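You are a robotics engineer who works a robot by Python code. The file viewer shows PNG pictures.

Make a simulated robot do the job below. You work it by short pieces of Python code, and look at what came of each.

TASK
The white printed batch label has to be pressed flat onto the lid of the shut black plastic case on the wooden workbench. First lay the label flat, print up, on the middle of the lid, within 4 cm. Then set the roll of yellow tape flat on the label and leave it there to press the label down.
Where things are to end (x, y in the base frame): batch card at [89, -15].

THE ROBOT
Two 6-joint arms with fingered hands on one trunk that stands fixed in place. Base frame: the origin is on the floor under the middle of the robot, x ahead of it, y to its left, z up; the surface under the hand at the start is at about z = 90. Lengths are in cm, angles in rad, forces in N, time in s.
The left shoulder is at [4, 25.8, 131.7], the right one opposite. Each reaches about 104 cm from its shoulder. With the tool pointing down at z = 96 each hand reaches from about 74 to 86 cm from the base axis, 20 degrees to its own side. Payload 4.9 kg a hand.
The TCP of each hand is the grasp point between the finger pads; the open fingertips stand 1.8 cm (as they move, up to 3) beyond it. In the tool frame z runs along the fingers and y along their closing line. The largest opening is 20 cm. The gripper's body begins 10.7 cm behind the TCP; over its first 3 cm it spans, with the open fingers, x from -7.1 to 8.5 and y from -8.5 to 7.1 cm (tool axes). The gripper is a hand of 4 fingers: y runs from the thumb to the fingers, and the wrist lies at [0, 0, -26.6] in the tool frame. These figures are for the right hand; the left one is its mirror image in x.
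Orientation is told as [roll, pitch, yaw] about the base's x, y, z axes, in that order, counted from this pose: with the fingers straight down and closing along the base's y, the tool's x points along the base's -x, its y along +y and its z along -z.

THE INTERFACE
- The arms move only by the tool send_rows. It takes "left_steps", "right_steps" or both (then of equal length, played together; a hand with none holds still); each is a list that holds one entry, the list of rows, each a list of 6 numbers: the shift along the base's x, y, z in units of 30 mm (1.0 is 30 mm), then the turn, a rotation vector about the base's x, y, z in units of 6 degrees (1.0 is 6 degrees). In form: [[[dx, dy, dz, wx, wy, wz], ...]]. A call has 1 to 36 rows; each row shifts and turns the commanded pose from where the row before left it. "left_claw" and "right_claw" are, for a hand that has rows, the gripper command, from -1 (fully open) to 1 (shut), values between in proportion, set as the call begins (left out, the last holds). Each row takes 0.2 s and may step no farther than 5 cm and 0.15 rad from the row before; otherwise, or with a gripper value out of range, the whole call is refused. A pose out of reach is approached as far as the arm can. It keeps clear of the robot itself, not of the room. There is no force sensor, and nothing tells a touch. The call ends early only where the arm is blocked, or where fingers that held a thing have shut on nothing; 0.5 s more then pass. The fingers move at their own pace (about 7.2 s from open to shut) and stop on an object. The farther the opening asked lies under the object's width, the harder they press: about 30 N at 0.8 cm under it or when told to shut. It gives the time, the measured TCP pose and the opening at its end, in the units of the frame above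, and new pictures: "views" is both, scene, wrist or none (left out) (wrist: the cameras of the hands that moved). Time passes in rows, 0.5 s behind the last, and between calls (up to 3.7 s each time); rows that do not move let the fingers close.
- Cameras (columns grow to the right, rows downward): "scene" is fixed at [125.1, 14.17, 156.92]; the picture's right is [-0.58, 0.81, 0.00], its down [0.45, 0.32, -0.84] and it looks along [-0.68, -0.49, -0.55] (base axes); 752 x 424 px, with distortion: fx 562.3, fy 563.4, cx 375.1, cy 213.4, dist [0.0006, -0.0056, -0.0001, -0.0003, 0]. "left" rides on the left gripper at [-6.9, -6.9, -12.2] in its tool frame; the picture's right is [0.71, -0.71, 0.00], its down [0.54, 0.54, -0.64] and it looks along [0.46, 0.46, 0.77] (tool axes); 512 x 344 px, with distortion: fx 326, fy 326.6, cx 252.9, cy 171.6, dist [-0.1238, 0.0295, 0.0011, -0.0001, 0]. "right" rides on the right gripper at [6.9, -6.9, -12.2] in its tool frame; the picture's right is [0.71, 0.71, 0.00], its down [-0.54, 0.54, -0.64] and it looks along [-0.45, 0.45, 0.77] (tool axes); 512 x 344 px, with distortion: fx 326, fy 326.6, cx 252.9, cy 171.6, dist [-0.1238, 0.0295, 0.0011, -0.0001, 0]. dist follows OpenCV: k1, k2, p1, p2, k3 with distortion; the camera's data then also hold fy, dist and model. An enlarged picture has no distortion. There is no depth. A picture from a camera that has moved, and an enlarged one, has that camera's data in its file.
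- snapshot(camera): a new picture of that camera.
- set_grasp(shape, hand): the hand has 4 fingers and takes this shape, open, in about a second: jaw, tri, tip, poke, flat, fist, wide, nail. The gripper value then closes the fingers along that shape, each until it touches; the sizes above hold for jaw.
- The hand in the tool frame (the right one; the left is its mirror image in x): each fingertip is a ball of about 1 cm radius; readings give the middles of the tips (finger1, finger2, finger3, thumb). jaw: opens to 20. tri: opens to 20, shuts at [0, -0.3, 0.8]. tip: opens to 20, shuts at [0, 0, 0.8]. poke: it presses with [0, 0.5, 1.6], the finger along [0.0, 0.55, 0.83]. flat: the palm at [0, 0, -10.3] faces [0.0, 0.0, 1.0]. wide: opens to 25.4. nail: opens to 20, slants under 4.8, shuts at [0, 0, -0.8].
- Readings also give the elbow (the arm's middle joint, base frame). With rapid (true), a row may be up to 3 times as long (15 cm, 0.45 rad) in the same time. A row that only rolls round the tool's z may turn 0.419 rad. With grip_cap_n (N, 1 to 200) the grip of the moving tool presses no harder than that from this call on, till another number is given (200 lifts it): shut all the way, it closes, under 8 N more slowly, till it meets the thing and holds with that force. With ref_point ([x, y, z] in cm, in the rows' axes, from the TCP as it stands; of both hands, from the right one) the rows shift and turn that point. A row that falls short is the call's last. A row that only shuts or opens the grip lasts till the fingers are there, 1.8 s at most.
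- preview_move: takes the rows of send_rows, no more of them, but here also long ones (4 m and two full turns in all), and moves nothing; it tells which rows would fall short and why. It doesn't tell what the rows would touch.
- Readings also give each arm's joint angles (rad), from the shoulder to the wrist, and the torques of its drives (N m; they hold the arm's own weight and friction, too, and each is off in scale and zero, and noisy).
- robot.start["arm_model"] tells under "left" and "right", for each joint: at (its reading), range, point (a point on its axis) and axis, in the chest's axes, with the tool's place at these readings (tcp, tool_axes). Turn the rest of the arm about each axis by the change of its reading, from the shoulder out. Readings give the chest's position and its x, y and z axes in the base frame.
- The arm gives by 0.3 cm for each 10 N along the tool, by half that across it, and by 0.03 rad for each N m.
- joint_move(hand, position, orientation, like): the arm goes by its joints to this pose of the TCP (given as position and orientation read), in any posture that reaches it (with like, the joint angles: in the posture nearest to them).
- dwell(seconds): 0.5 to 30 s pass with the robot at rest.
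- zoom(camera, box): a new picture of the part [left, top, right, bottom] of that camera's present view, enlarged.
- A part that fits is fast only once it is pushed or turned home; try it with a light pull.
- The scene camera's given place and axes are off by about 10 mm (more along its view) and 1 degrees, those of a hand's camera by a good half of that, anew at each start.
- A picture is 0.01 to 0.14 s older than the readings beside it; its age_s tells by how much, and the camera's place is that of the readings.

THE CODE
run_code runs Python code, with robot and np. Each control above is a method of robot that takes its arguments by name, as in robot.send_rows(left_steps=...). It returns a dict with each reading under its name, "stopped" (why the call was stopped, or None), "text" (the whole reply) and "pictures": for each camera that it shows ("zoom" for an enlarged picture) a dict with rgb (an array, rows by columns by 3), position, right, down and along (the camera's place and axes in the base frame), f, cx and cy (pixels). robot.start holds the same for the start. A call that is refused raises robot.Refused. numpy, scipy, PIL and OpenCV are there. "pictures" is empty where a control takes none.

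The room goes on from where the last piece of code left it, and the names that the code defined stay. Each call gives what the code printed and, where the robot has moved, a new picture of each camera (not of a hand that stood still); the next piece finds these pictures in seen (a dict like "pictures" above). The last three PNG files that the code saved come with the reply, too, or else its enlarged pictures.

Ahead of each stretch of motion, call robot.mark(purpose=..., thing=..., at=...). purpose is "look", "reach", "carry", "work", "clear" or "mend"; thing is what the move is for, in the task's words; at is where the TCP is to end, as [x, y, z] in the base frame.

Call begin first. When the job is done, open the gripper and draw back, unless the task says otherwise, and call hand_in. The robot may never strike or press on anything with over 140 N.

Request:
begin()

```text
The code runs in /workdir/runs/start0.
t: 0.0
left_position: [73.57, 3.52, 130.26]
left_orientation: [0.001, -0.001, -0.387]
left_finger_gap: 19.97
left_shape: jaw
left_fingertips: [[-11.05, 0.04, 0.84], [-0.06, 11.04, 0.82], [11.03, -0.07, 0.84], [-0.01, -11.01, 0.84]]
left_joint angles: [1.784, -0.295, 0.0, 0.246, 1.23, -2.717, 2.665]
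left_joint torques: [34.59, 1.1, -1.56, 11.24, 0.24, -0.02, -0.24]
left_elbow: [37.93, 15.0, 142.43]
right_position: [42.6, -48.52, 124.36]
right_orientation: [0.001, 0.002, -0.388]
right_finger_gap: 20.0
right_shape: jaw
right_fingertips: [[10.91, -0.08, 0.81], [0.03, 10.96, 0.83], [-10.92, -0.11, 0.8], [-0.07, -11.04, 0.76]]
right_joint angles: [0.182, 2.056, 0.0, 1.95, -1.669, 1.908, 1.677]
right_joint torques: [13.49, 19.05, -0.52, -5.58, -0.59, -0.12, 0.39]
right_elbow: [4.17, -58.96, 149.43]
chest position: [-0.03, -0.05, 131.56]
chest axes: [[1.0, 0.0, 0.0], [0.0, 1.0, 0.0], [0.0, 0.0, 1.0]]
at 0 s; pictures: scene, right, left
```

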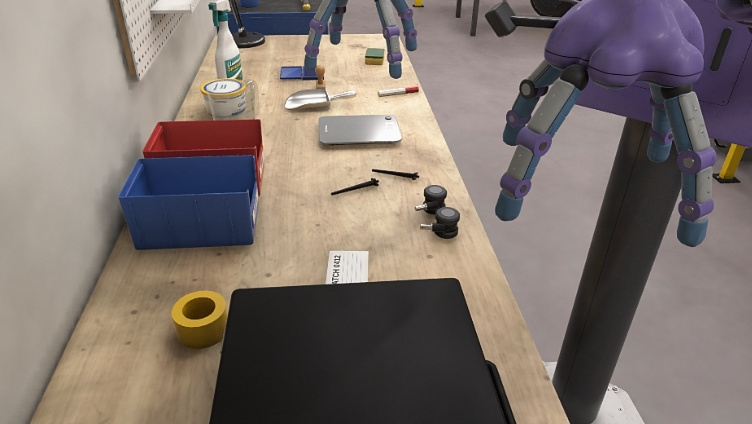

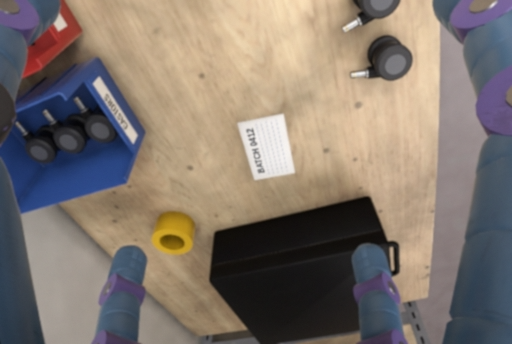

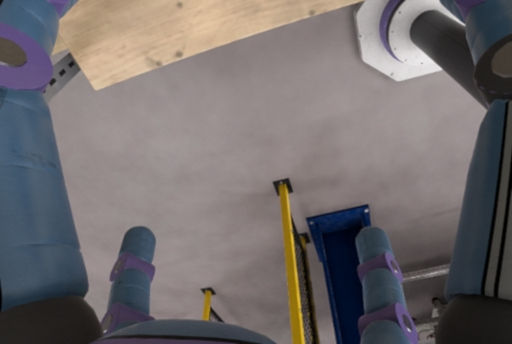

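```python
import pprint
s=robot.start
for k,v in s.items():
    if k not in('pictures','text'): print(k, v)
for c,p in s['pictures'].items():
    print(c,{k:(v if k!='rgb' else v.shape) for k,v in p.items()})
from PIL import Image
for c,p in s['pictures'].items():
    im=Image.fromarray(p['rgb']); im.resize((im.width*2,im.height*2),Image.LANCZOS).save(f'{c}0.png')
```

```text
stopped None
t 0.0
left_position [73.57, 3.52, 130.26]
left_orientation [0.001, -0.001, -0.387]
left_finger_gap 19.97
left_shape jaw
left_fingertips [[-11.05, 0.04, 0.84], [-0.06, 11.04, 0.82], [11.03, -0.07, 0.84], [-0.01, -11.01, 0.84]]
left_joint angles [1.784, -0.295, 0.0, 0.246, 1.23, -2.717, 2.665]
left_joint torques [34.59, 1.1, -1.56, 11.24, 0.24, -0.02, -0.24]
left_elbow [37.93, 15.0, 142.43]
right_position [42.6, -48.52, 124.36]
right_orientation [0.001, 0.002, -0.388]
right_finger_gap 20.0
right_shape jaw
right_fingertips [[10.91, -0.08, 0.81], [0.03, 10.96, 0.83], [-10.92, -0.11, 0.8], [-0.07, -11.04, 0.76]]
right_joint angles [0.182, 2.056, 0.0, 1.95, -1.669, 1.908, 1.677]
right_joint torques [13.49, 19.05, -0.52, -5.58, -0.59, -0.12, 0.39]
right_elbow [4.17, -58.96, 149.43]
chest position [-0.03, -0.05, 131.56]
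chest axes [[1.0, 0.0, 0.0], [0.0, 1.0, 0.0], [0.0, 0.0, 1.0]]
arm_model {'left': {'at': [1.7832, -0.29583, 0.0, 0.24627, 1.23133, -2.71678, 2.66582], 'range': [[-1.15192, 2.96706], [-0.40143, 2.56563], [0.0, 0.0], [0.03491, 2.51327], [-2.86234, 2.86234], [-2.86234, 2.86234], [-3.00197, 3.00197]], 'point': [[4.0, 18.16, 0.0], [4.0, 25.81, 0.0], [14.47, 22.55, 2.26], [38.2, 14.93, 10.73], [50.51, 11.1, 13.31], [73.65, 3.45, 25.05], [73.66, 3.45, 19.55]], 'axis': [[0.0, -1.0, 0.0], [-0.2108, 0.0, 0.9775], [0.0, 0.0, 0.0], [-0.285, -0.9566, -0.0615], [-0.8554, 0.2827, -0.4339], [-0.8631, -0.0764, 0.4992], [-0.0012, -0.0002, 1.0]], 'slides': [False, False, False, False, False, False, False], 'tcp': [73.68, 3.46, -1.53], 'tool_axes': [[-0.9258, 0.378, -0.001], [0.378, 0.9258, 0.0007], [0.0012, 0.0002, -1.0]]}, 'right': {'at': [0.18151, 2.0567, 0.0, 1.94953, -1.66888, 1.90799, 1.67691], 'range': [[-1.15192, 2.96706], [-0.40143, 2.56563], [0.0, 0.0], [0.03491, 2.51327], [-2.86234, 2.86234], [-2.86234, 2.86234], [-3.00197, 3.00197]], 'point': [[4.0, -18.17, 0.0], [4.0, -25.81, 0.0], [3.06, -35.71, 5.14], [4.08, -58.81, 17.73], [17.04, -57.34, 19.32], [42.61, -48.5, 19.27], [42.61, -48.5, 13.77]], 'axis': [[0.0, -1.0, 0.0], [-0.9836, 0.0, -0.1806], [0.0, 0.0, 0.0], [-0.1597, 0.467, 0.8697], [0.9451, 0.3269, -0.002], [0.2404, 0.8319, -0.5001], [0.0, 0.0001, -1.0]], 'slides': [False, False, False, False, False, False, False], 'tcp': [42.61, -48.49, -7.3], 'tool_axes': [[-0.9259, 0.3778, 0.0], [0.3778, 0.9259, 0.0001], [0.0, 0.0001, -1.0]]}}
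scene {'position': array([125.1 ,  14.17, 156.92]), 'right': array([-0.5822,  0.813 ,  0.    ]), 'down': array([ 0.4469,  0.32  , -0.8354]), 'along': array([-0.6792, -0.4864, -0.5496]), 'f': 562.3, 'cx': 375.1, 'cy': 213.4, 'fy': 563.4, 'dist': array([ 0.0006, -0.0056, -0.0001, -0.0003,  0.    ]), 'model': 'radial', 'age_s': 0.046, 'rgb': (424, 752, 3)}
right {'position': array([ 33.6 , -52.19, 136.58]), 'right': array([-3.874e-01,  9.219e-01,  8.000e-04]), 'down': array([0.7055, 0.2958, 0.644 ]), 'along': array([ 0.5935,  0.25  , -0.765 ]), 'f': 326.0, 'cx': 252.9, 'cy': 171.6, 'fy': 326.6, 'dist': array([-1.238e-01,  2.950e-02,  1.100e-03, -1.000e-04,  0.000e+00]), 'model': 'radial', 'age_s': 0.026, 'rgb': (344, 512, 3)}
left {'position': array([ 77.36,  -5.4 , 142.46]), 'right': array([-0.9213, -0.3889, -0.0015]), 'down': array([-0.299 ,  0.7061,  0.6418]), 'along': array([-0.2486,  0.5918, -0.7668]), 'f': 326.0, 'cx': 252.9, 'cy': 171.6, 'fy': 326.6, 'dist': array([-1.238e-01,  2.950e-02,  1.100e-03, -1.000e-04,  0.000e+00]), 'model': 'radial', 'age_s': 0.03, 'rgb': (344, 512, 3)}
at 0 s; pictures: scene0.png, right0.png, left0.png
```

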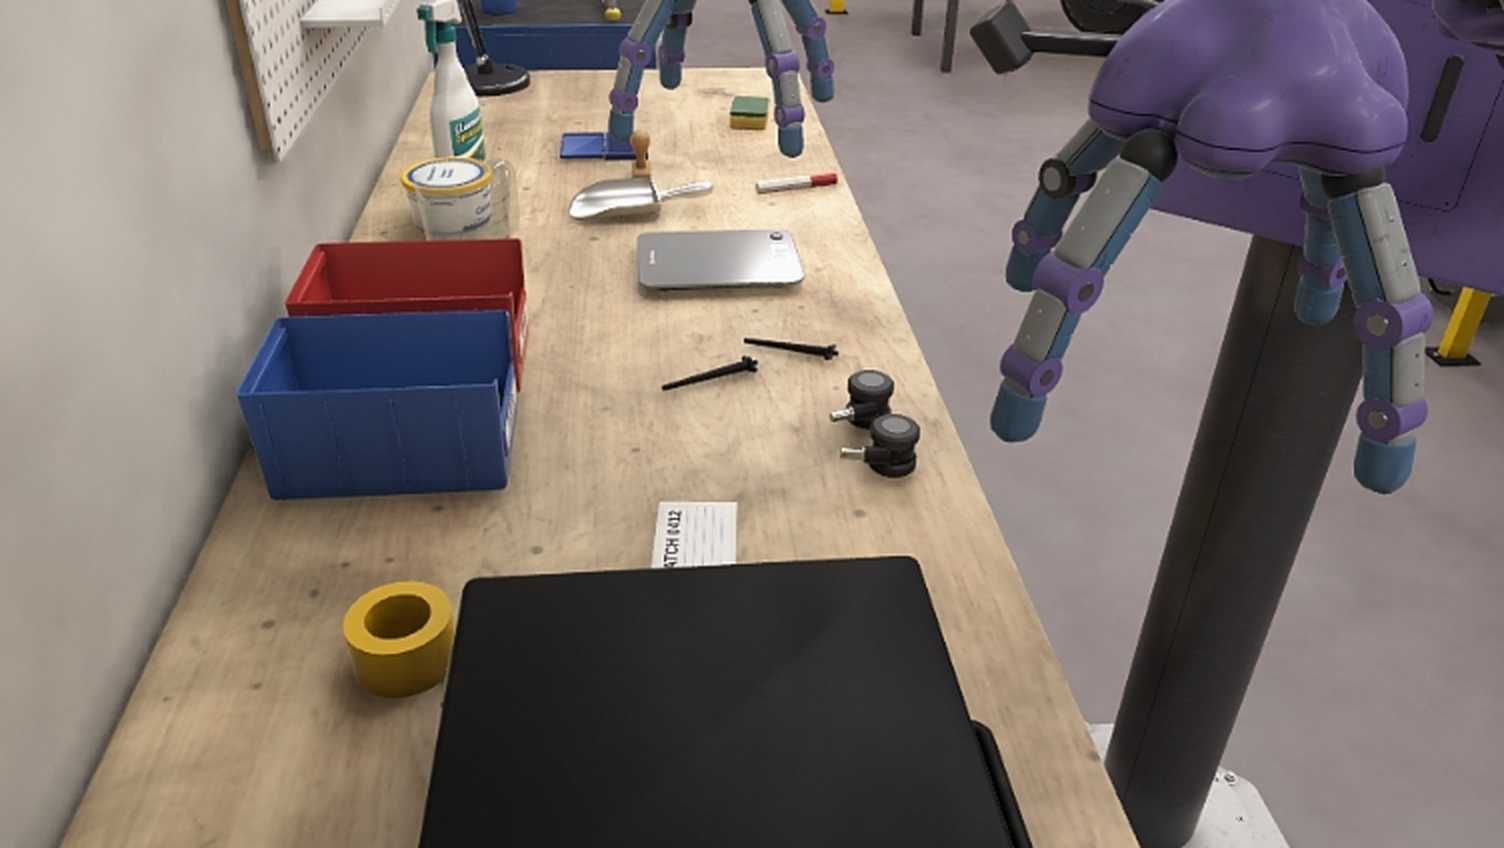

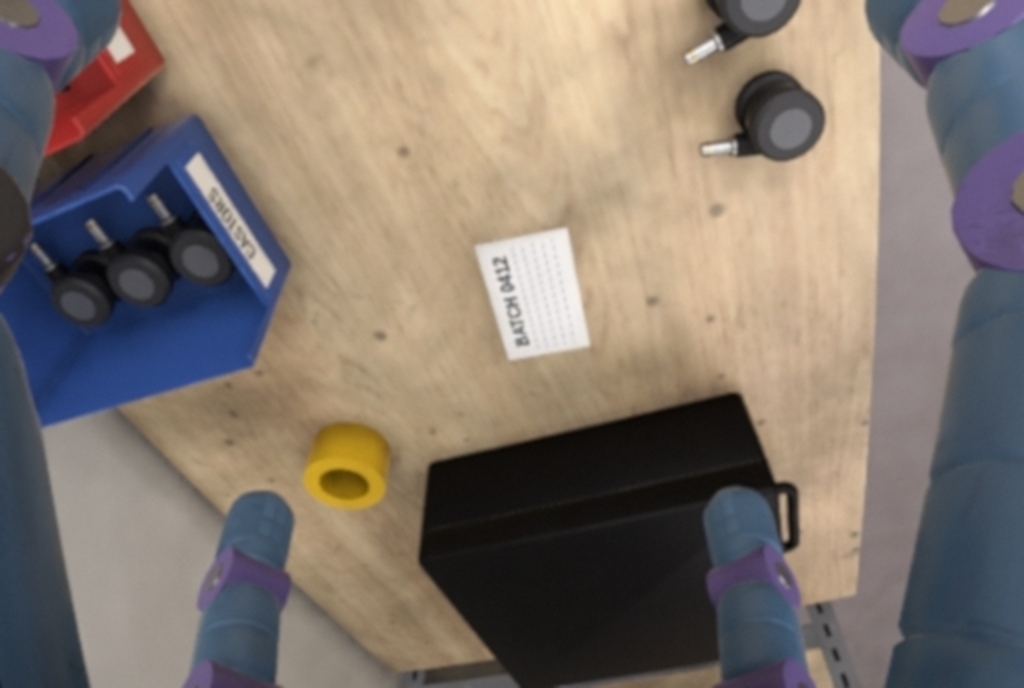

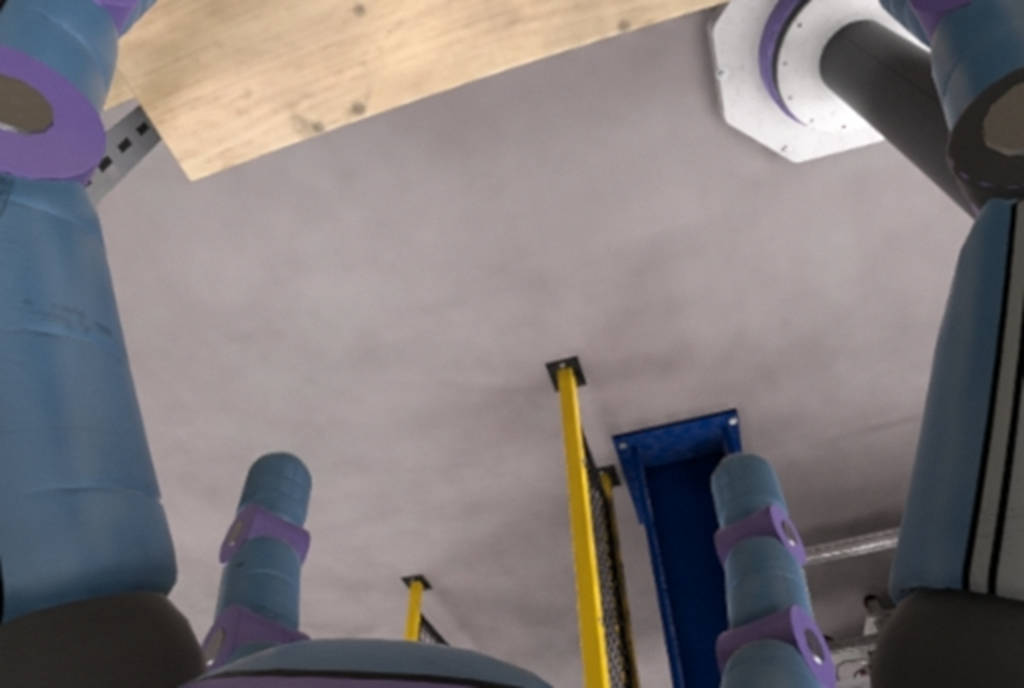

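```python
import cv2
from scipy.spatial.transform import Rotation as Rot
def ray(p,u,v):
    K=np.array([[p['f'],0,p['cx']],[0,p.get('fy',p['f']),p['cy']],[0,0,1.]])
    d=p.get('dist',None)
    d=np.zeros(5) if d is None else np.array(d,float)
    n=cv2.undistortPointsIter(np.array([[[u,v]]],float),K,d,None,None,(3,100,1e-9))[0,0]
    r=n[0]*np.array(p['right'])+n[1]*np.array(p['down'])+np.array(p['along'])
    return np.array(p['position'],float),r/np.linalg.norm(r)
def onz(p,u,v,z):
    o,r=ray(p,u,v); return o+r*(z-o[2])/r[2]
def proj(p,X):
    K=np.array([[p['f'],0,p['cx']],[0,p.get('fy',p['f']),p['cy']],[0,0,1.]])
    d=p.get('dist',None)
    d=np.zeros(5) if d is None else np.array(d,float)
    X=np.atleast_2d(np.array(X,float))-np.array(p['position'])
    c=np.stack([X@np.array(p['right']),X@np.array(p['down']),X@np.array(p['along'])],1)
    return cv2.projectPoints(c,np.zeros(3),np.zeros(3),K,d)[0][:,0]
def tri(obs):
    A=np.zeros((3,3));b=np.zeros(3);R=[]
    for p,u,v in obs:
        o,r=ray(p,u,v);M=np.eye(3)-np.outer(r,r);A+=M;b+=M@o;R.append((o,M))
    X=np.linalg.solve(A,b)
    return X,[round(float(np.linalg.norm(M@(X-o))),2) for o,M in R]
S0=s['pictures']['scene'];R0=s['pictures']['right'];L0=s['pictures']['left']
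def zm(cam,box,name):
    z=robot.zoom(camera=cam,box=box)['pictures']['zoom']
    Image.fromarray(z['rgb']).save(name+'.png')
    print(name,{k:(v if k!='rgb' else v.shape) for k,v in z.items()})
    return z
z1=zm('scene',[300,230,400,300],'z1')
z2=zm('right',[216,100,316,190],'z2')
z3=zm('scene',[155,275,255,360],'z3')
```

```text
z1 {'position': array([125.1 ,  14.17, 156.92]), 'right': array([-0.5822,  0.813 ,  0.    ]), 'down': array([ 0.4469,  0.32  , -0.8354]), 'along': array([-0.6792, -0.4864, -0.5496]), 'f': 3387.2, 'cx': 527.1, 'cy': -100.1, 'age_s': 0.046, 'rgb': (421, 752, 3)}
z2 {'position': array([ 33.6 , -52.19, 136.58]), 'right': array([-3.874e-01,  9.219e-01,  8.000e-04]), 'down': array([0.7055, 0.2958, 0.644 ]), 'along': array([ 0.5935,  0.25  , -0.765 ]), 'f': 1241.8, 'cx': 205.2, 'cy': 275.3, 'age_s': 0.026, 'rgb': (346, 512, 3)}
z3 {'position': array([125.1 ,  14.17, 156.92]), 'right': array([-0.5822,  0.813 ,  0.    ]), 'down': array([ 0.4469,  0.32  , -0.8354]), 'along': array([-0.6792, -0.4864, -0.5496]), 'f': 2786.4, 'cx': 1218.6, 'cy': -304.6, 'age_s': 0.046, 'rgb': (421, 752, 3)}
at 0 s; pictures: z1.png, z2.png, z3.png
```

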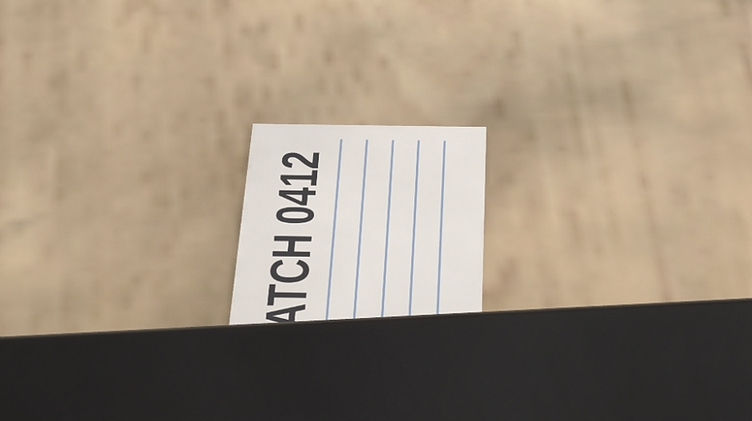

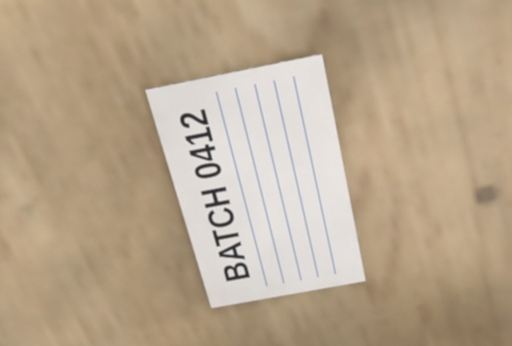

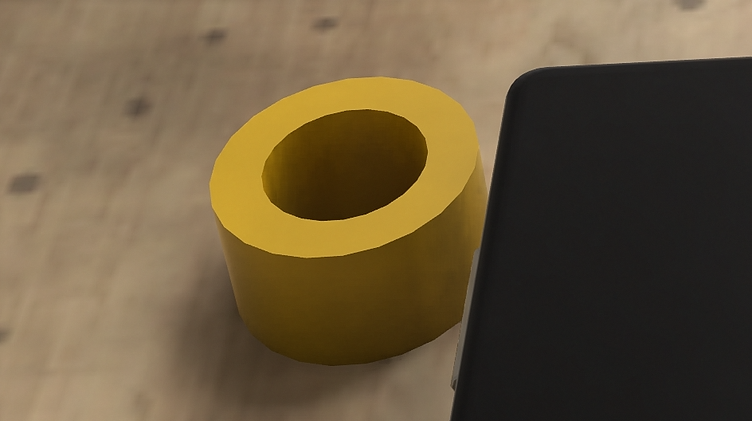

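```python
np.set_printoptions(precision=2,suppress=True)
print('A',tri([(z1,253,124),(z2,146,89.5)]))
print('B',tri([(z1,486.5,127),(z2,322,55)]))
print('line1 top',tri([(z1,341.5,140),(z2,216.5,92)]))
print('knot',tri([(S0,859/2,513/2),(R0,716/2,210/2)]))
print('knot2',tri([(S0,536/2,549/2),(R0,380/2,336/2)]))
print('knot3',tri([(S0,635/2,450/2),(R0,403/2,152/2)]))
print('knot4',tri([(S0,268/2,624/2),(R0,229/2,441/2)]))
print('knot5',tri([(S0,314/2,593/2),(R0,233/2,413/2)]))
print('tape top',tri([(z3,345,165),(R0,345/2,483/2)]))
print('case corner L',tri([(S0,464/2,578/2),(R0,420/2,560/2)]))
z4=zm('right',[190,180,420,344],'z4')
z5=zm('right',[135,195,215,270],'z5')
z6=zm('right',[226,108,308,186],'z6')
```

```text
A (array([ 59.98, -43.53,  91.45]), [0.23, 0.23])
B (array([ 55.69, -37.4 ,  91.36]), [0.21, 0.21])
line1 top (array([ 58.97, -40.73,  91.41]), [0.23, 0.23])
knot (array([ 49.77, -27.13,  90.93]), [0.12, 0.12])
knot2 (array([ 72.01, -48.06,  91.49]), [0.21, 0.21])
knot3 (array([ 54.53, -51.28,  91.32]), [0.27, 0.27])
knot4 (array([ 92.12, -59.2 ,  91.6 ]), [0.17, 0.17])
knot5 (array([ 87.5 , -59.31,  91.62]), [0.19, 0.19])
tape top (array([ 87.99, -46.64,  96.07]), [0.18, 0.18])
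case corner L (array([ 87.  , -38.47, 103.4 ]), [0.03, 0.03])
z4 {'position': array([ 33.6 , -52.19, 136.58]), 'right': array([-0.39,  0.92,  0.  ]), 'down': array([0.71, 0.3 , 0.64]), 'along': array([ 0.59,  0.25, -0.77]), 'f': 642.9, 'cx': 144.3, 'cy': -16.7, 'age_s': 0.026, 'rgb': (346, 512, 3)}
z5 {'position': array([ 33.6 , -52.19, 136.58]), 'right': array([-0.39,  0.92,  0.  ]), 'down': array([0.71, 0.3 , 0.64]), 'along': array([ 0.59,  0.25, -0.77]), 'f': 1455.4, 'cx': 611.1, 'cy': -104.7, 'age_s': 0.026, 'rgb': (346, 512, 3)}
z6 {'position': array([ 33.6 , -52.19, 136.58]), 'right': array([-0.39,  0.92,  0.  ]), 'down': array([0.71, 0.3 , 0.64]), 'along': array([ 0.59,  0.25, -0.77]), 'f': 1435.0, 'cx': 193.1, 'cy': 282.1, 'age_s': 0.026, 'rgb': (346, 512, 3)}
at 0 s; pictures: z4.png, z5.png, z6.png
```

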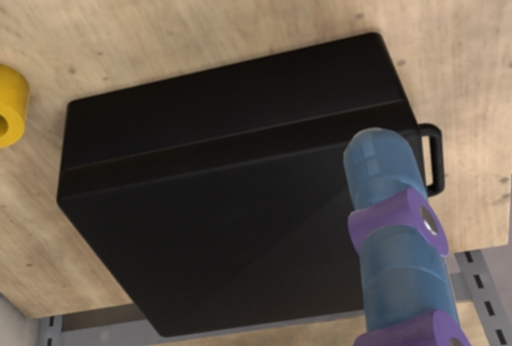

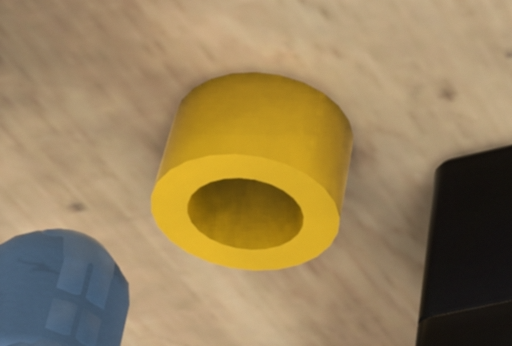

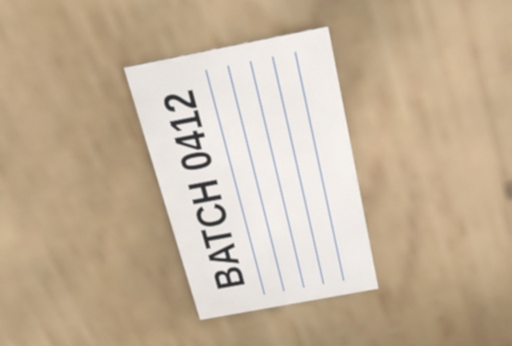

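```python
for zt in (90,91.3):
    C=[onz(z6,u,v,zt) for u,v in [(124.5,68),(328,27),(378,288.5),(200,319.5)]]
    print(zt,C,[np.linalg.norm(C[i]-C[(i+1)%4]) for i in range(4)],np.mean(C,0))
    print('case bottom',onz(z4,68,101,zt),onz(z4,379,31,zt))
    print('edge',onz(S0,1138/2,847/2,zt),onz(S0,800/2,70/2,zt),onz(R0,880/2,100/2,zt),onz(R0,857/2,595/2,zt),onz(L0,193/2,181/2,zt),onz(L0,700/2,8/2,zt))
for zt in (102,103.4):
    print([onz(S0,u/2,v/2,zt) for u,v in [(464,578),(918,556),(1005,847),(421,847)]])
    print([onz(z4,u,v,zt) for u,v in [(56,200),(162,338)]])
def tool2base(pos,ori):
    R=Rot.from_euler('xyz',ori).as_matrix()@np.diag([-1,1,-1.])
    return np.array(pos,float),R
for h in('left','right'):
    P,R=tool2base(s[h+'_position'],s[h+'_orientation'])
    T=np.array(s[h+'_fingertips'])@R.T+P
    print(h,T,proj(S0,T),proj(s['pictures'][h],T))
za=zm('scene',[480,90,740,260],'za')
zb=zm('scene',[285,0,435,90],'zb')
zc=zm('right',[90,200,410,344],'zc')
```

```text
90 [array([ 61.01, -43.44,  90.  ]), array([ 56.46, -37.14,  90.  ]), array([ 67.02, -29.57,  90.  ]), array([ 71.58, -35.87,  90.  ])] [np.float64(7.765902371107485), np.float64(12.993116064091486), np.float64(7.778547995519643), np.float64(12.996099865156602)] [ 64.02 -36.5   90.  ]
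case bottom [ 88.92 -38.17  90.  ] [ 66.37 -12.65  90.  ]
edge [69.68  7.45 90.  ] [ -73.6  -115.33   90.  ] [ 37.17 -20.45  90.  ] [94.73 30.66 90.  ] [93.54 28.56 90.  ] [59.67 -1.11 90.  ]
91.3 [array([ 60.25, -43.68,  91.3 ]), array([ 55.83, -37.56,  91.3 ]), array([ 66.09, -30.2 ,  91.3 ]), array([ 70.52, -36.33,  91.3 ])] [np.float64(7.549164005232871), np.float64(12.630491528167948), np.float64(7.561456703244505), np.float64(12.63339205440728)] [ 63.17 -36.94  91.3 ]
case bottom [ 87.38 -38.57  91.3 ] [ 65.46 -13.76  91.3 ]
edge [70.75  7.58 91.3 ] [ -69.74 -112.82   91.3 ] [ 37.07 -21.34  91.3 ] [93.02 28.35 91.3 ] [93.13 27.72 91.3 ] [60.11 -1.22 91.3 ]
[array([ 86.  , -39.81, 102.  ]), array([ 64.27, -13.77, 102.  ]), array([ 84.  ,   2.52, 102.  ]), array([103.28, -24.41, 102.  ])]
[array([ 89.41, -38.11, 102.  ]), array([115.65, -15.17, 102.  ])]
[array([ 87.  , -38.43, 103.4 ]), array([ 65.82, -13.06, 103.4 ]), array([ 85.05,   2.82, 103.4 ]), array([103.84, -23.43, 103.4 ])]
[array([ 87.15, -38.68, 103.4 ]), array([112.33, -16.67, 103.4 ])]
left [[ 83.82  -0.61 129.43]
 [ 77.79  13.72 129.45]
 [ 63.33   7.62 129.41]
 [ 69.43  -6.68 129.41]] [[509.29 210.99]
 [696.89 233.11]
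 [660.77 150.6 ]
 [512.93 136.85]] [[ 45.89 -12.04]
 [135.27 247.4 ]
 [371.38 247.13]
 [460.57 -11.69]]
right [[ 32.47 -44.47 123.57]
 [ 46.72 -38.36 123.54]
 [ 52.67 -52.75 123.54]
 [ 38.49 -58.76 123.59]] [[407.15  47.59]
 [392.03  74.45]
 [306.34  67.6 ]
 [330.79  42.28]] [[453.94 -11.95]
 [368.01 246.2 ]
 [133.63 245.43]
 [ 41.22 -10.81]]
za {'position': array([125.1 ,  14.17, 156.92]), 'right': array([-0.58,  0.81,  0.  ]), 'down': array([ 0.45,  0.32, -0.84]), 'along': array([-0.68, -0.49, -0.55]), 'f': 1392.6, 'cx': -199.3, 'cy': 305.2, 'age_s': 0.046, 'rgb': (421, 752, 3)}
zb {'position': array([125.1 ,  14.17, 156.92]), 'right': array([-0.58,  0.81,  0.  ]), 'down': array([ 0.45,  0.32, -0.84]), 'along': array([-0.68, -0.49, -0.55]), 'f': 2632.4, 'cx': 446.6, 'cy': 996.9, 'age_s': 0.046, 'rgb': (421, 752, 3)}
zc {'position': array([ 33.6 , -52.19, 136.58]), 'right': array([-0.39,  0.92,  0.  ]), 'down': array([0.71, 0.3 , 0.64]), 'along': array([ 0.59,  0.25, -0.77]), 'f': 489.6, 'cx': 260.8, 'cy': 49.7, 'age_s': 0.026, 'rgb': (346, 512, 3)}
at 0 s; pictures: za.png, zb.png, zc.png
```

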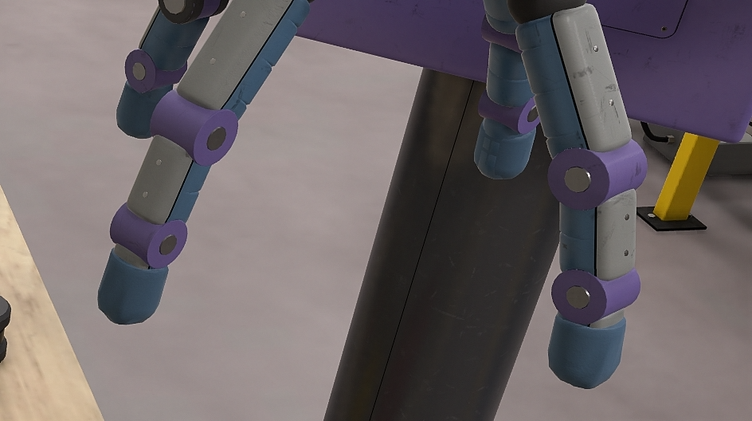

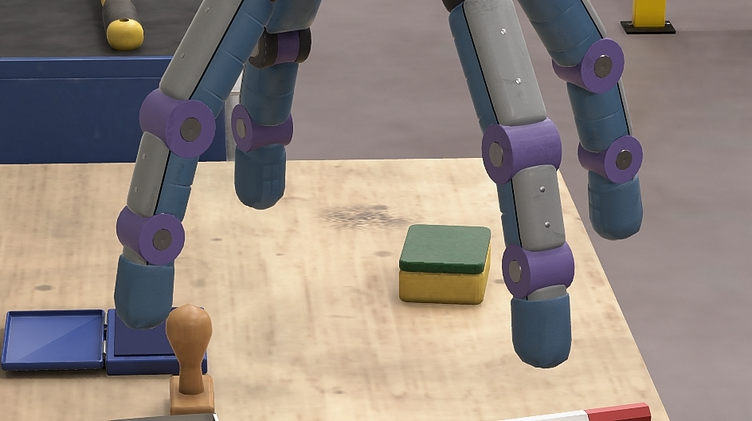

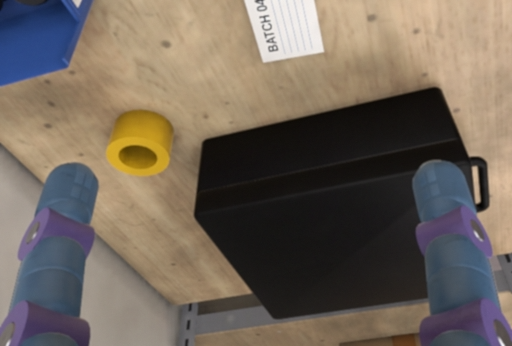

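```python
def zm2(cam,box,name,k=2):
    z=robot.zoom(camera=cam,box=box)['pictures']['zoom']
    im=Image.fromarray(z['rgb']); im.resize((im.width*k,im.height*k),Image.BICUBIC).save(name+'.png')
    print(name,z['f'],z['cx'],z['cy'])
    return z
y1=zm2('right',[232,104,292,134],'y1')
y2=zm2('scene',[320,245,376,290],'y2')
y3=zm2('right',[246,160,302,190],'y3')
```

```text
y1 2760.9 178.3 619.8
y2 5274.4 630.1 -296.3
y3 2971.5 63.1 141.5
at 0 s; pictures: y1.png, y2.png, y3.png
```

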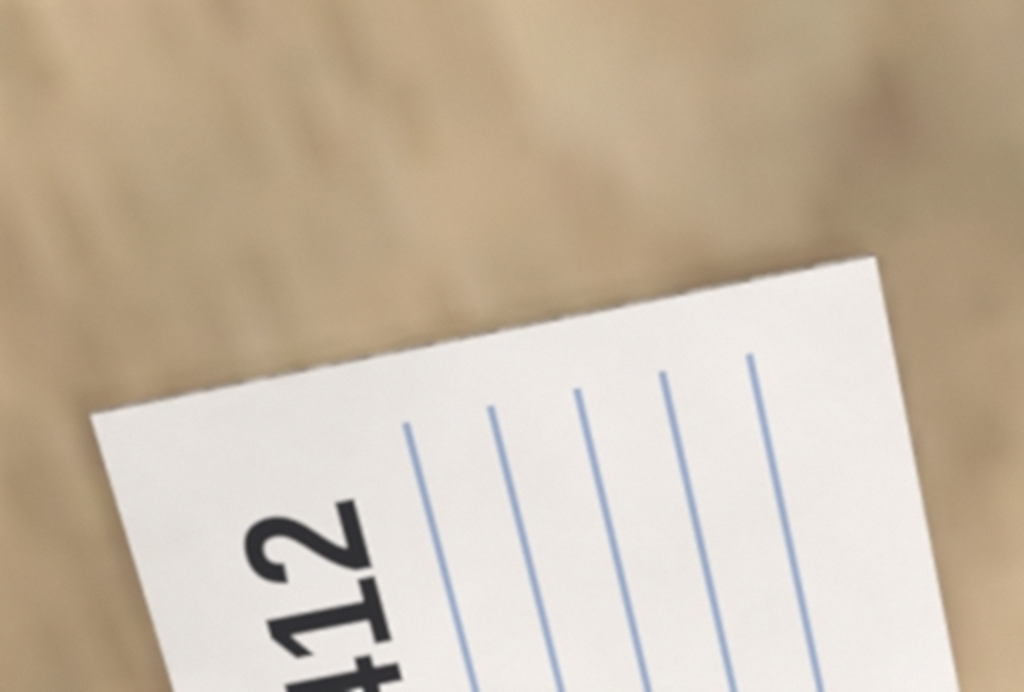

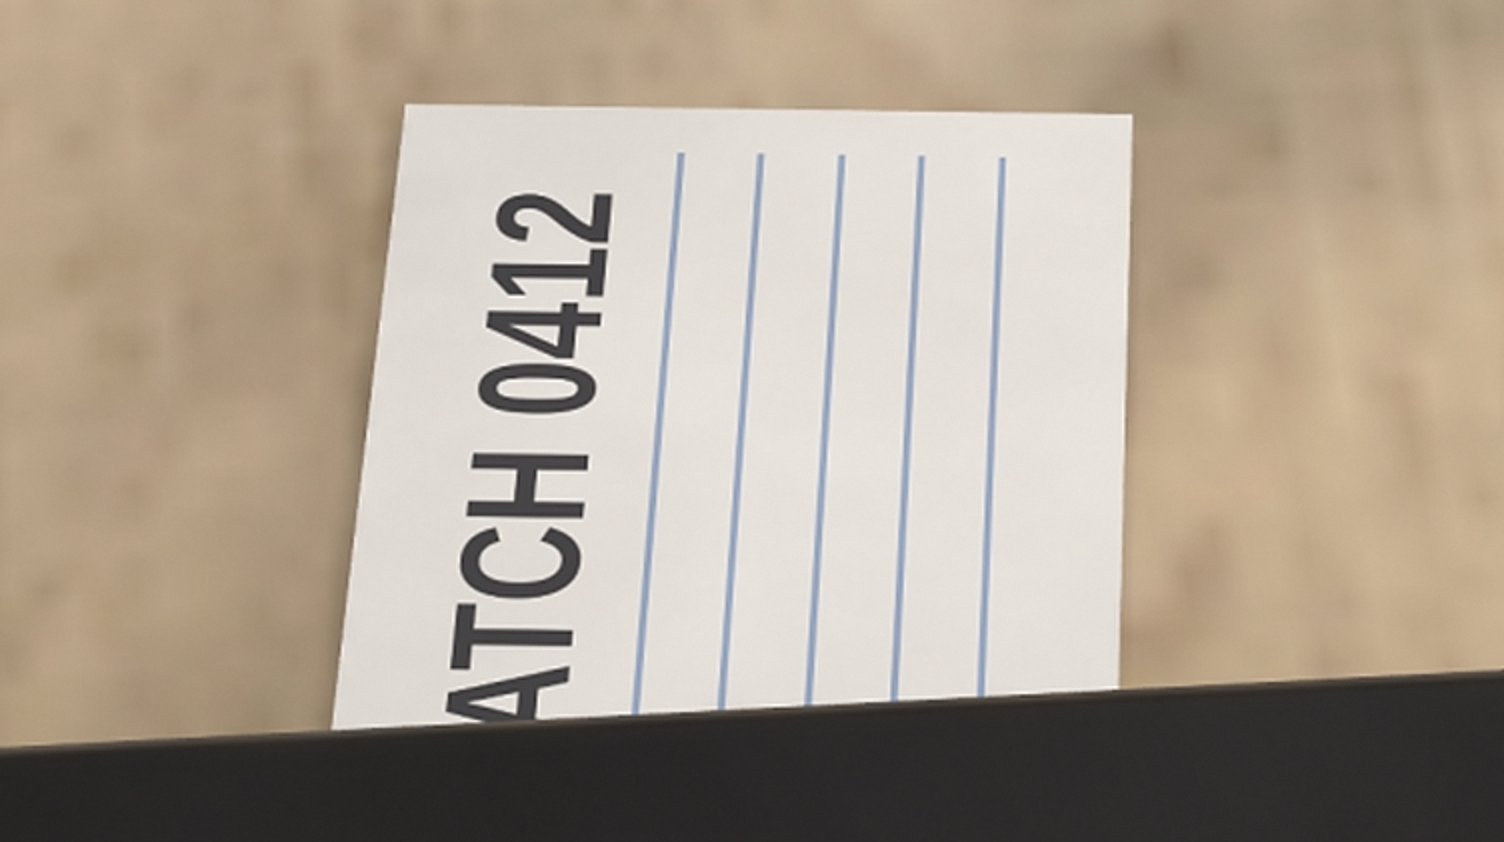

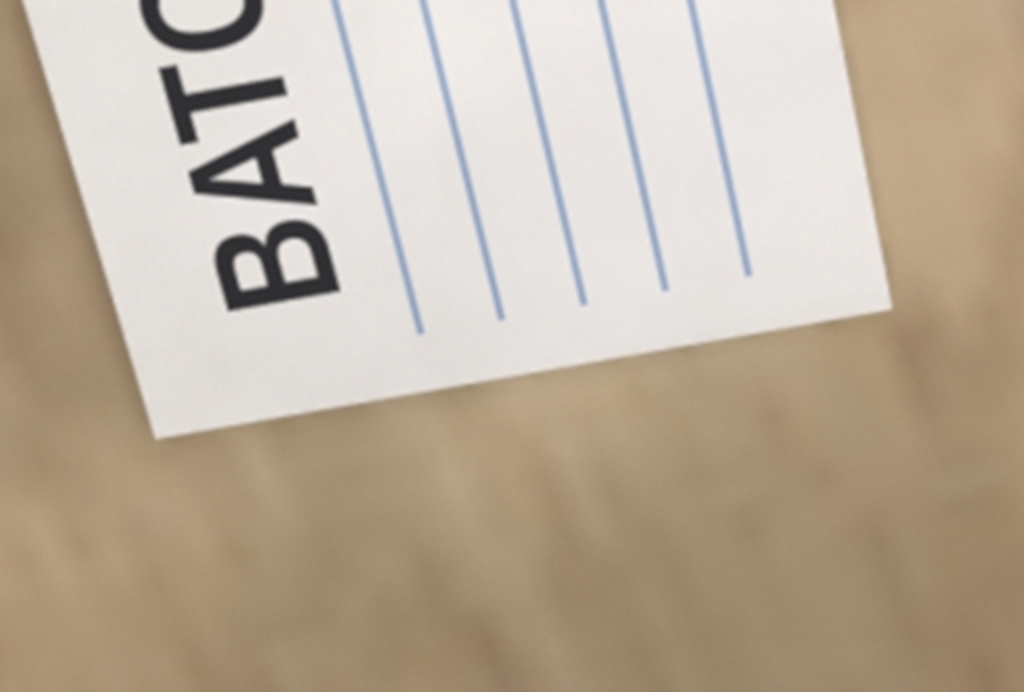

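```python
from PIL import ImageDraw
def tips(r,h):
    P,R=tool2base(r[h+'_position'],r[h+'_orientation'])
    return np.array(r[h+'_fingertips'])@R.T+P
def overlay(p,pts,name,rad=1.0,k=2):
    im=Image.fromarray(p['rgb']); im=im.resize((im.width*k,im.height*k),Image.BICUBIC);d=ImageDraw.Draw(im)
    for X in pts:
        dep=(np.array(X)-p['position'])@p['along']
        if dep<1: continue
        u,v=(proj(p,X)[0]+.5)*k-.5; r=rad*p['f']/dep*k
        d.ellipse([u-r,v-r,u+r,v+r],outline=(255,0,0)); d.ellipse([u-1,v-1,u+1,v+1],fill=(255,0,0))
    im.save(name+'.png')
overlay(za,tips(s,'left'),'oa');overlay(zb,tips(s,'right'),'ob');overlay(zc,tips(s,'right'),'oc')
```

```text
at 0 s; pictures: oa.png, ob.png, oc.png
```

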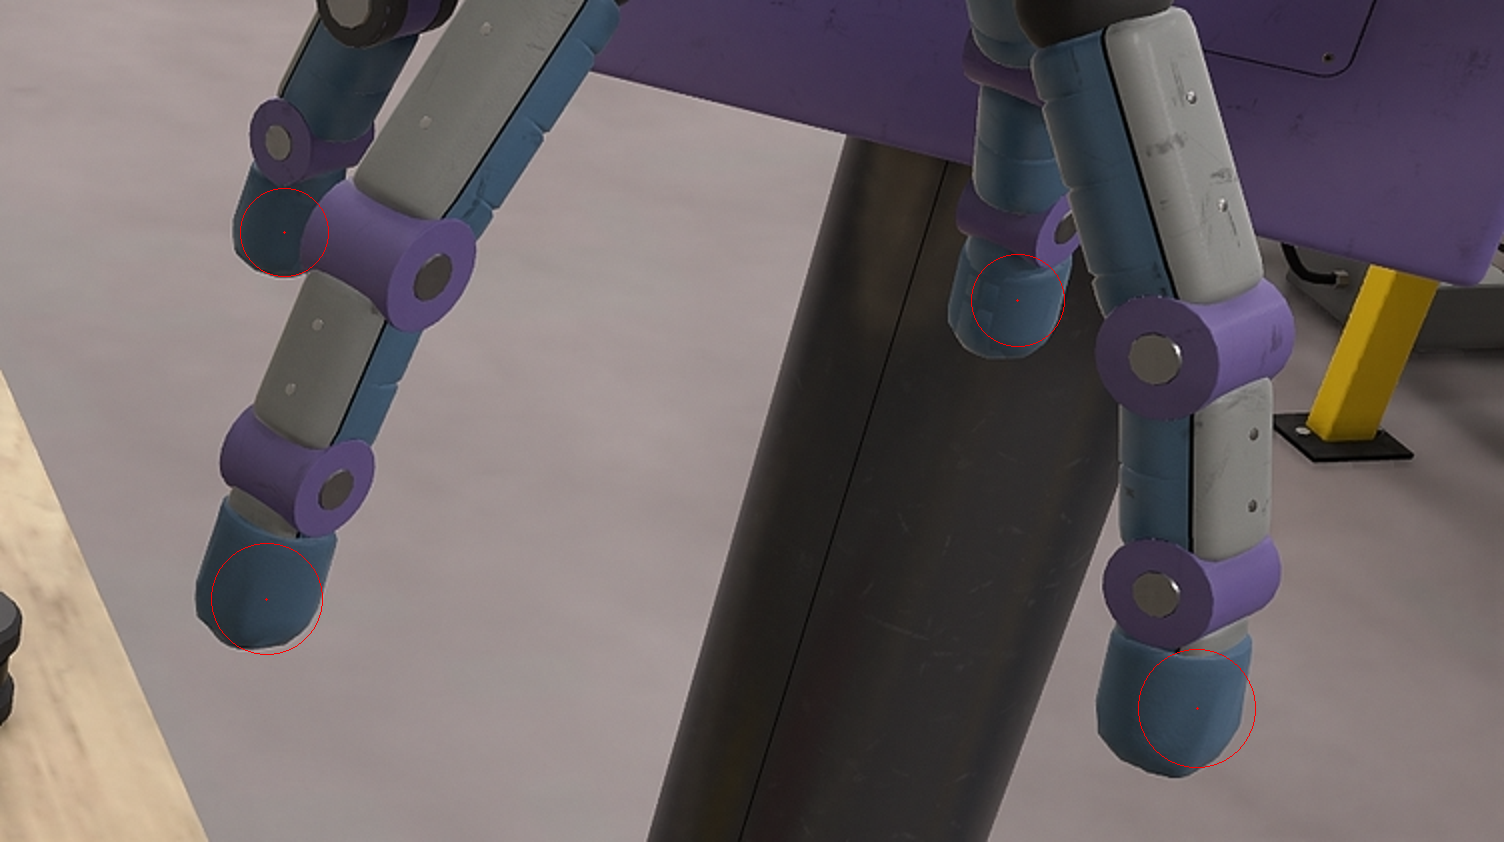

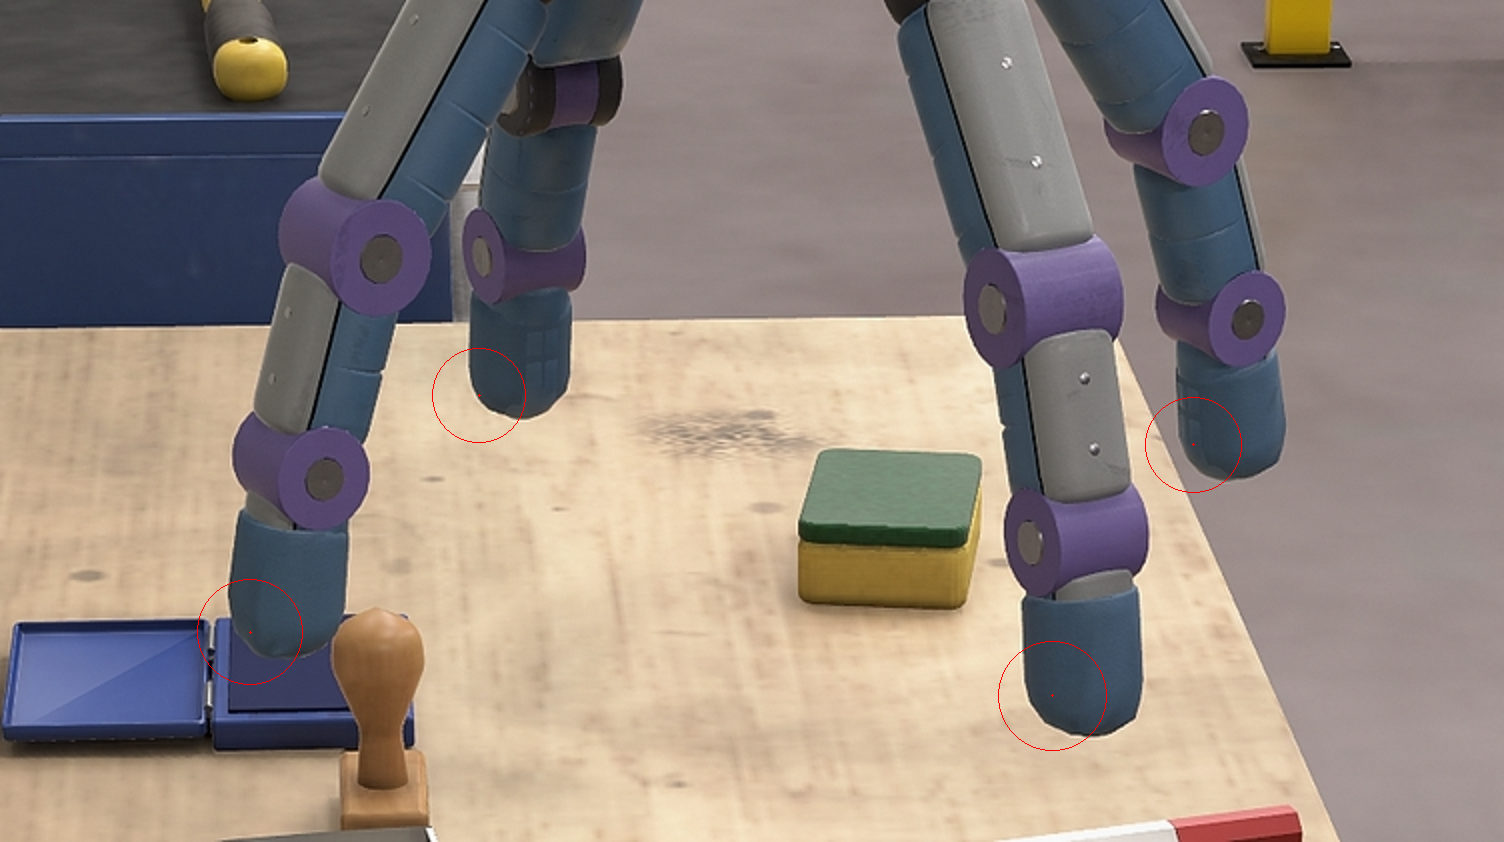

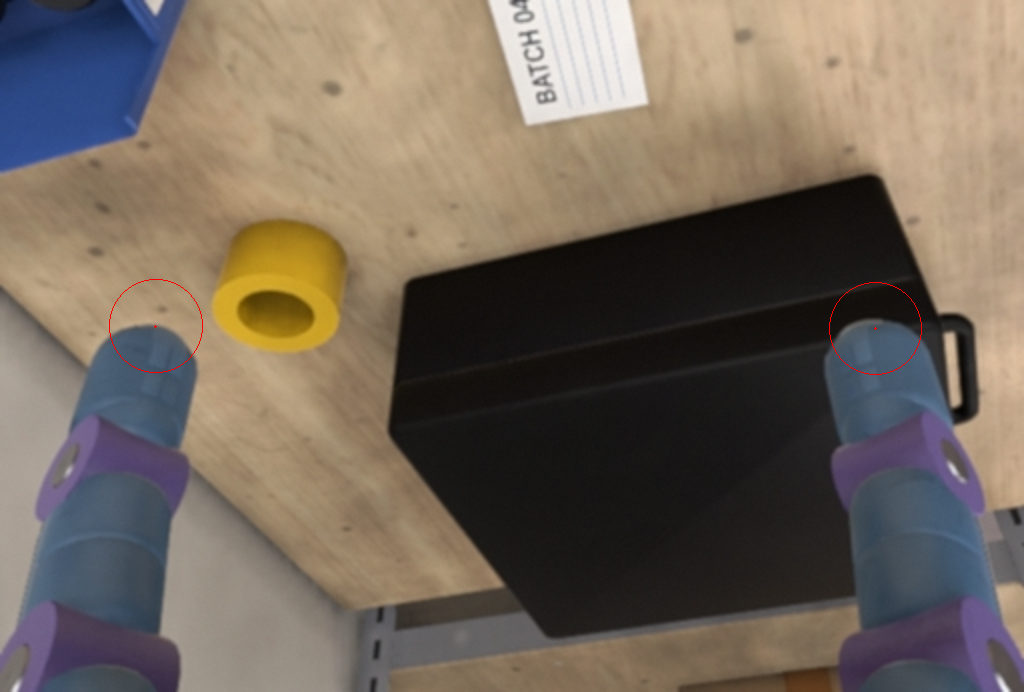

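```python
def Z(cam,box):
    z=robot.zoom(camera=cam,box=box)['pictures']['zoom']; z=dict(z); z['cam']=cam; return z
for p,c in [(S0,'scene'),(R0,'right'),(L0,'left'),(z1,'scene'),(z2,'right'),(z3,'scene'),(z4,'right'),(z5,'right'),(z6,'right'),(za,'scene'),(zb,'scene'),(zc,'right'),(y1,'right'),(y2,'scene'),(y3,'right')]:
    p['cam']=c
sA=Z('scene',[230,150,530,320]); sB=Z('scene',[50,230,290,380]); rA=Z('right',[90,0,450,240]); lC=Z('left',[90,200,410,344])
def rect(p,z,x0,x1,y0,y1,res=0.05):
    xs=np.arange(x0,x1,res);ys=np.arange(y1,y0,-res)
    X,Y=np.meshgrid(xs,ys)
    D=np.stack([X,Y,np.full_like(X,z)],-1)-p['position']
    a=D@p['along'];x=D@p['right']/a;y=D@p['down']/a
    d=p.get('dist',None)
    if d is not None:
        r2=x*x+y*y;k=1+d[0]*r2+d[1]*r2*r2
        x,y=x*k+2*d[2]*x*y+d[3]*(r2+2*x*x),y*k+d[2]*(r2+2*y*y)+2*d[3]*x*y
    u=x*p['f']+p['cx'];v=y*p.get('fy',p['f'])+p['cy'];u[a<0]=-100
    return cv2.remap(p['rgb'],u.astype(np.float32),v.astype(np.float32),cv2.INTER_CUBIC)
a=rect(sA,91,35,100,-65,0,.08);b=rect(rA,91,35,100,-65,0,.08);a2=rect(sB,91,35,100,-65,0,.08)
m=a.sum(2)==0;a[m]=a2[m]
Image.fromarray(np.hstack([a,b])).save('rect.png')
overlay(lC,tips(s,'left'),'ol')
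```

```text
at 0 s; pictures: rect.png, ol.png
```

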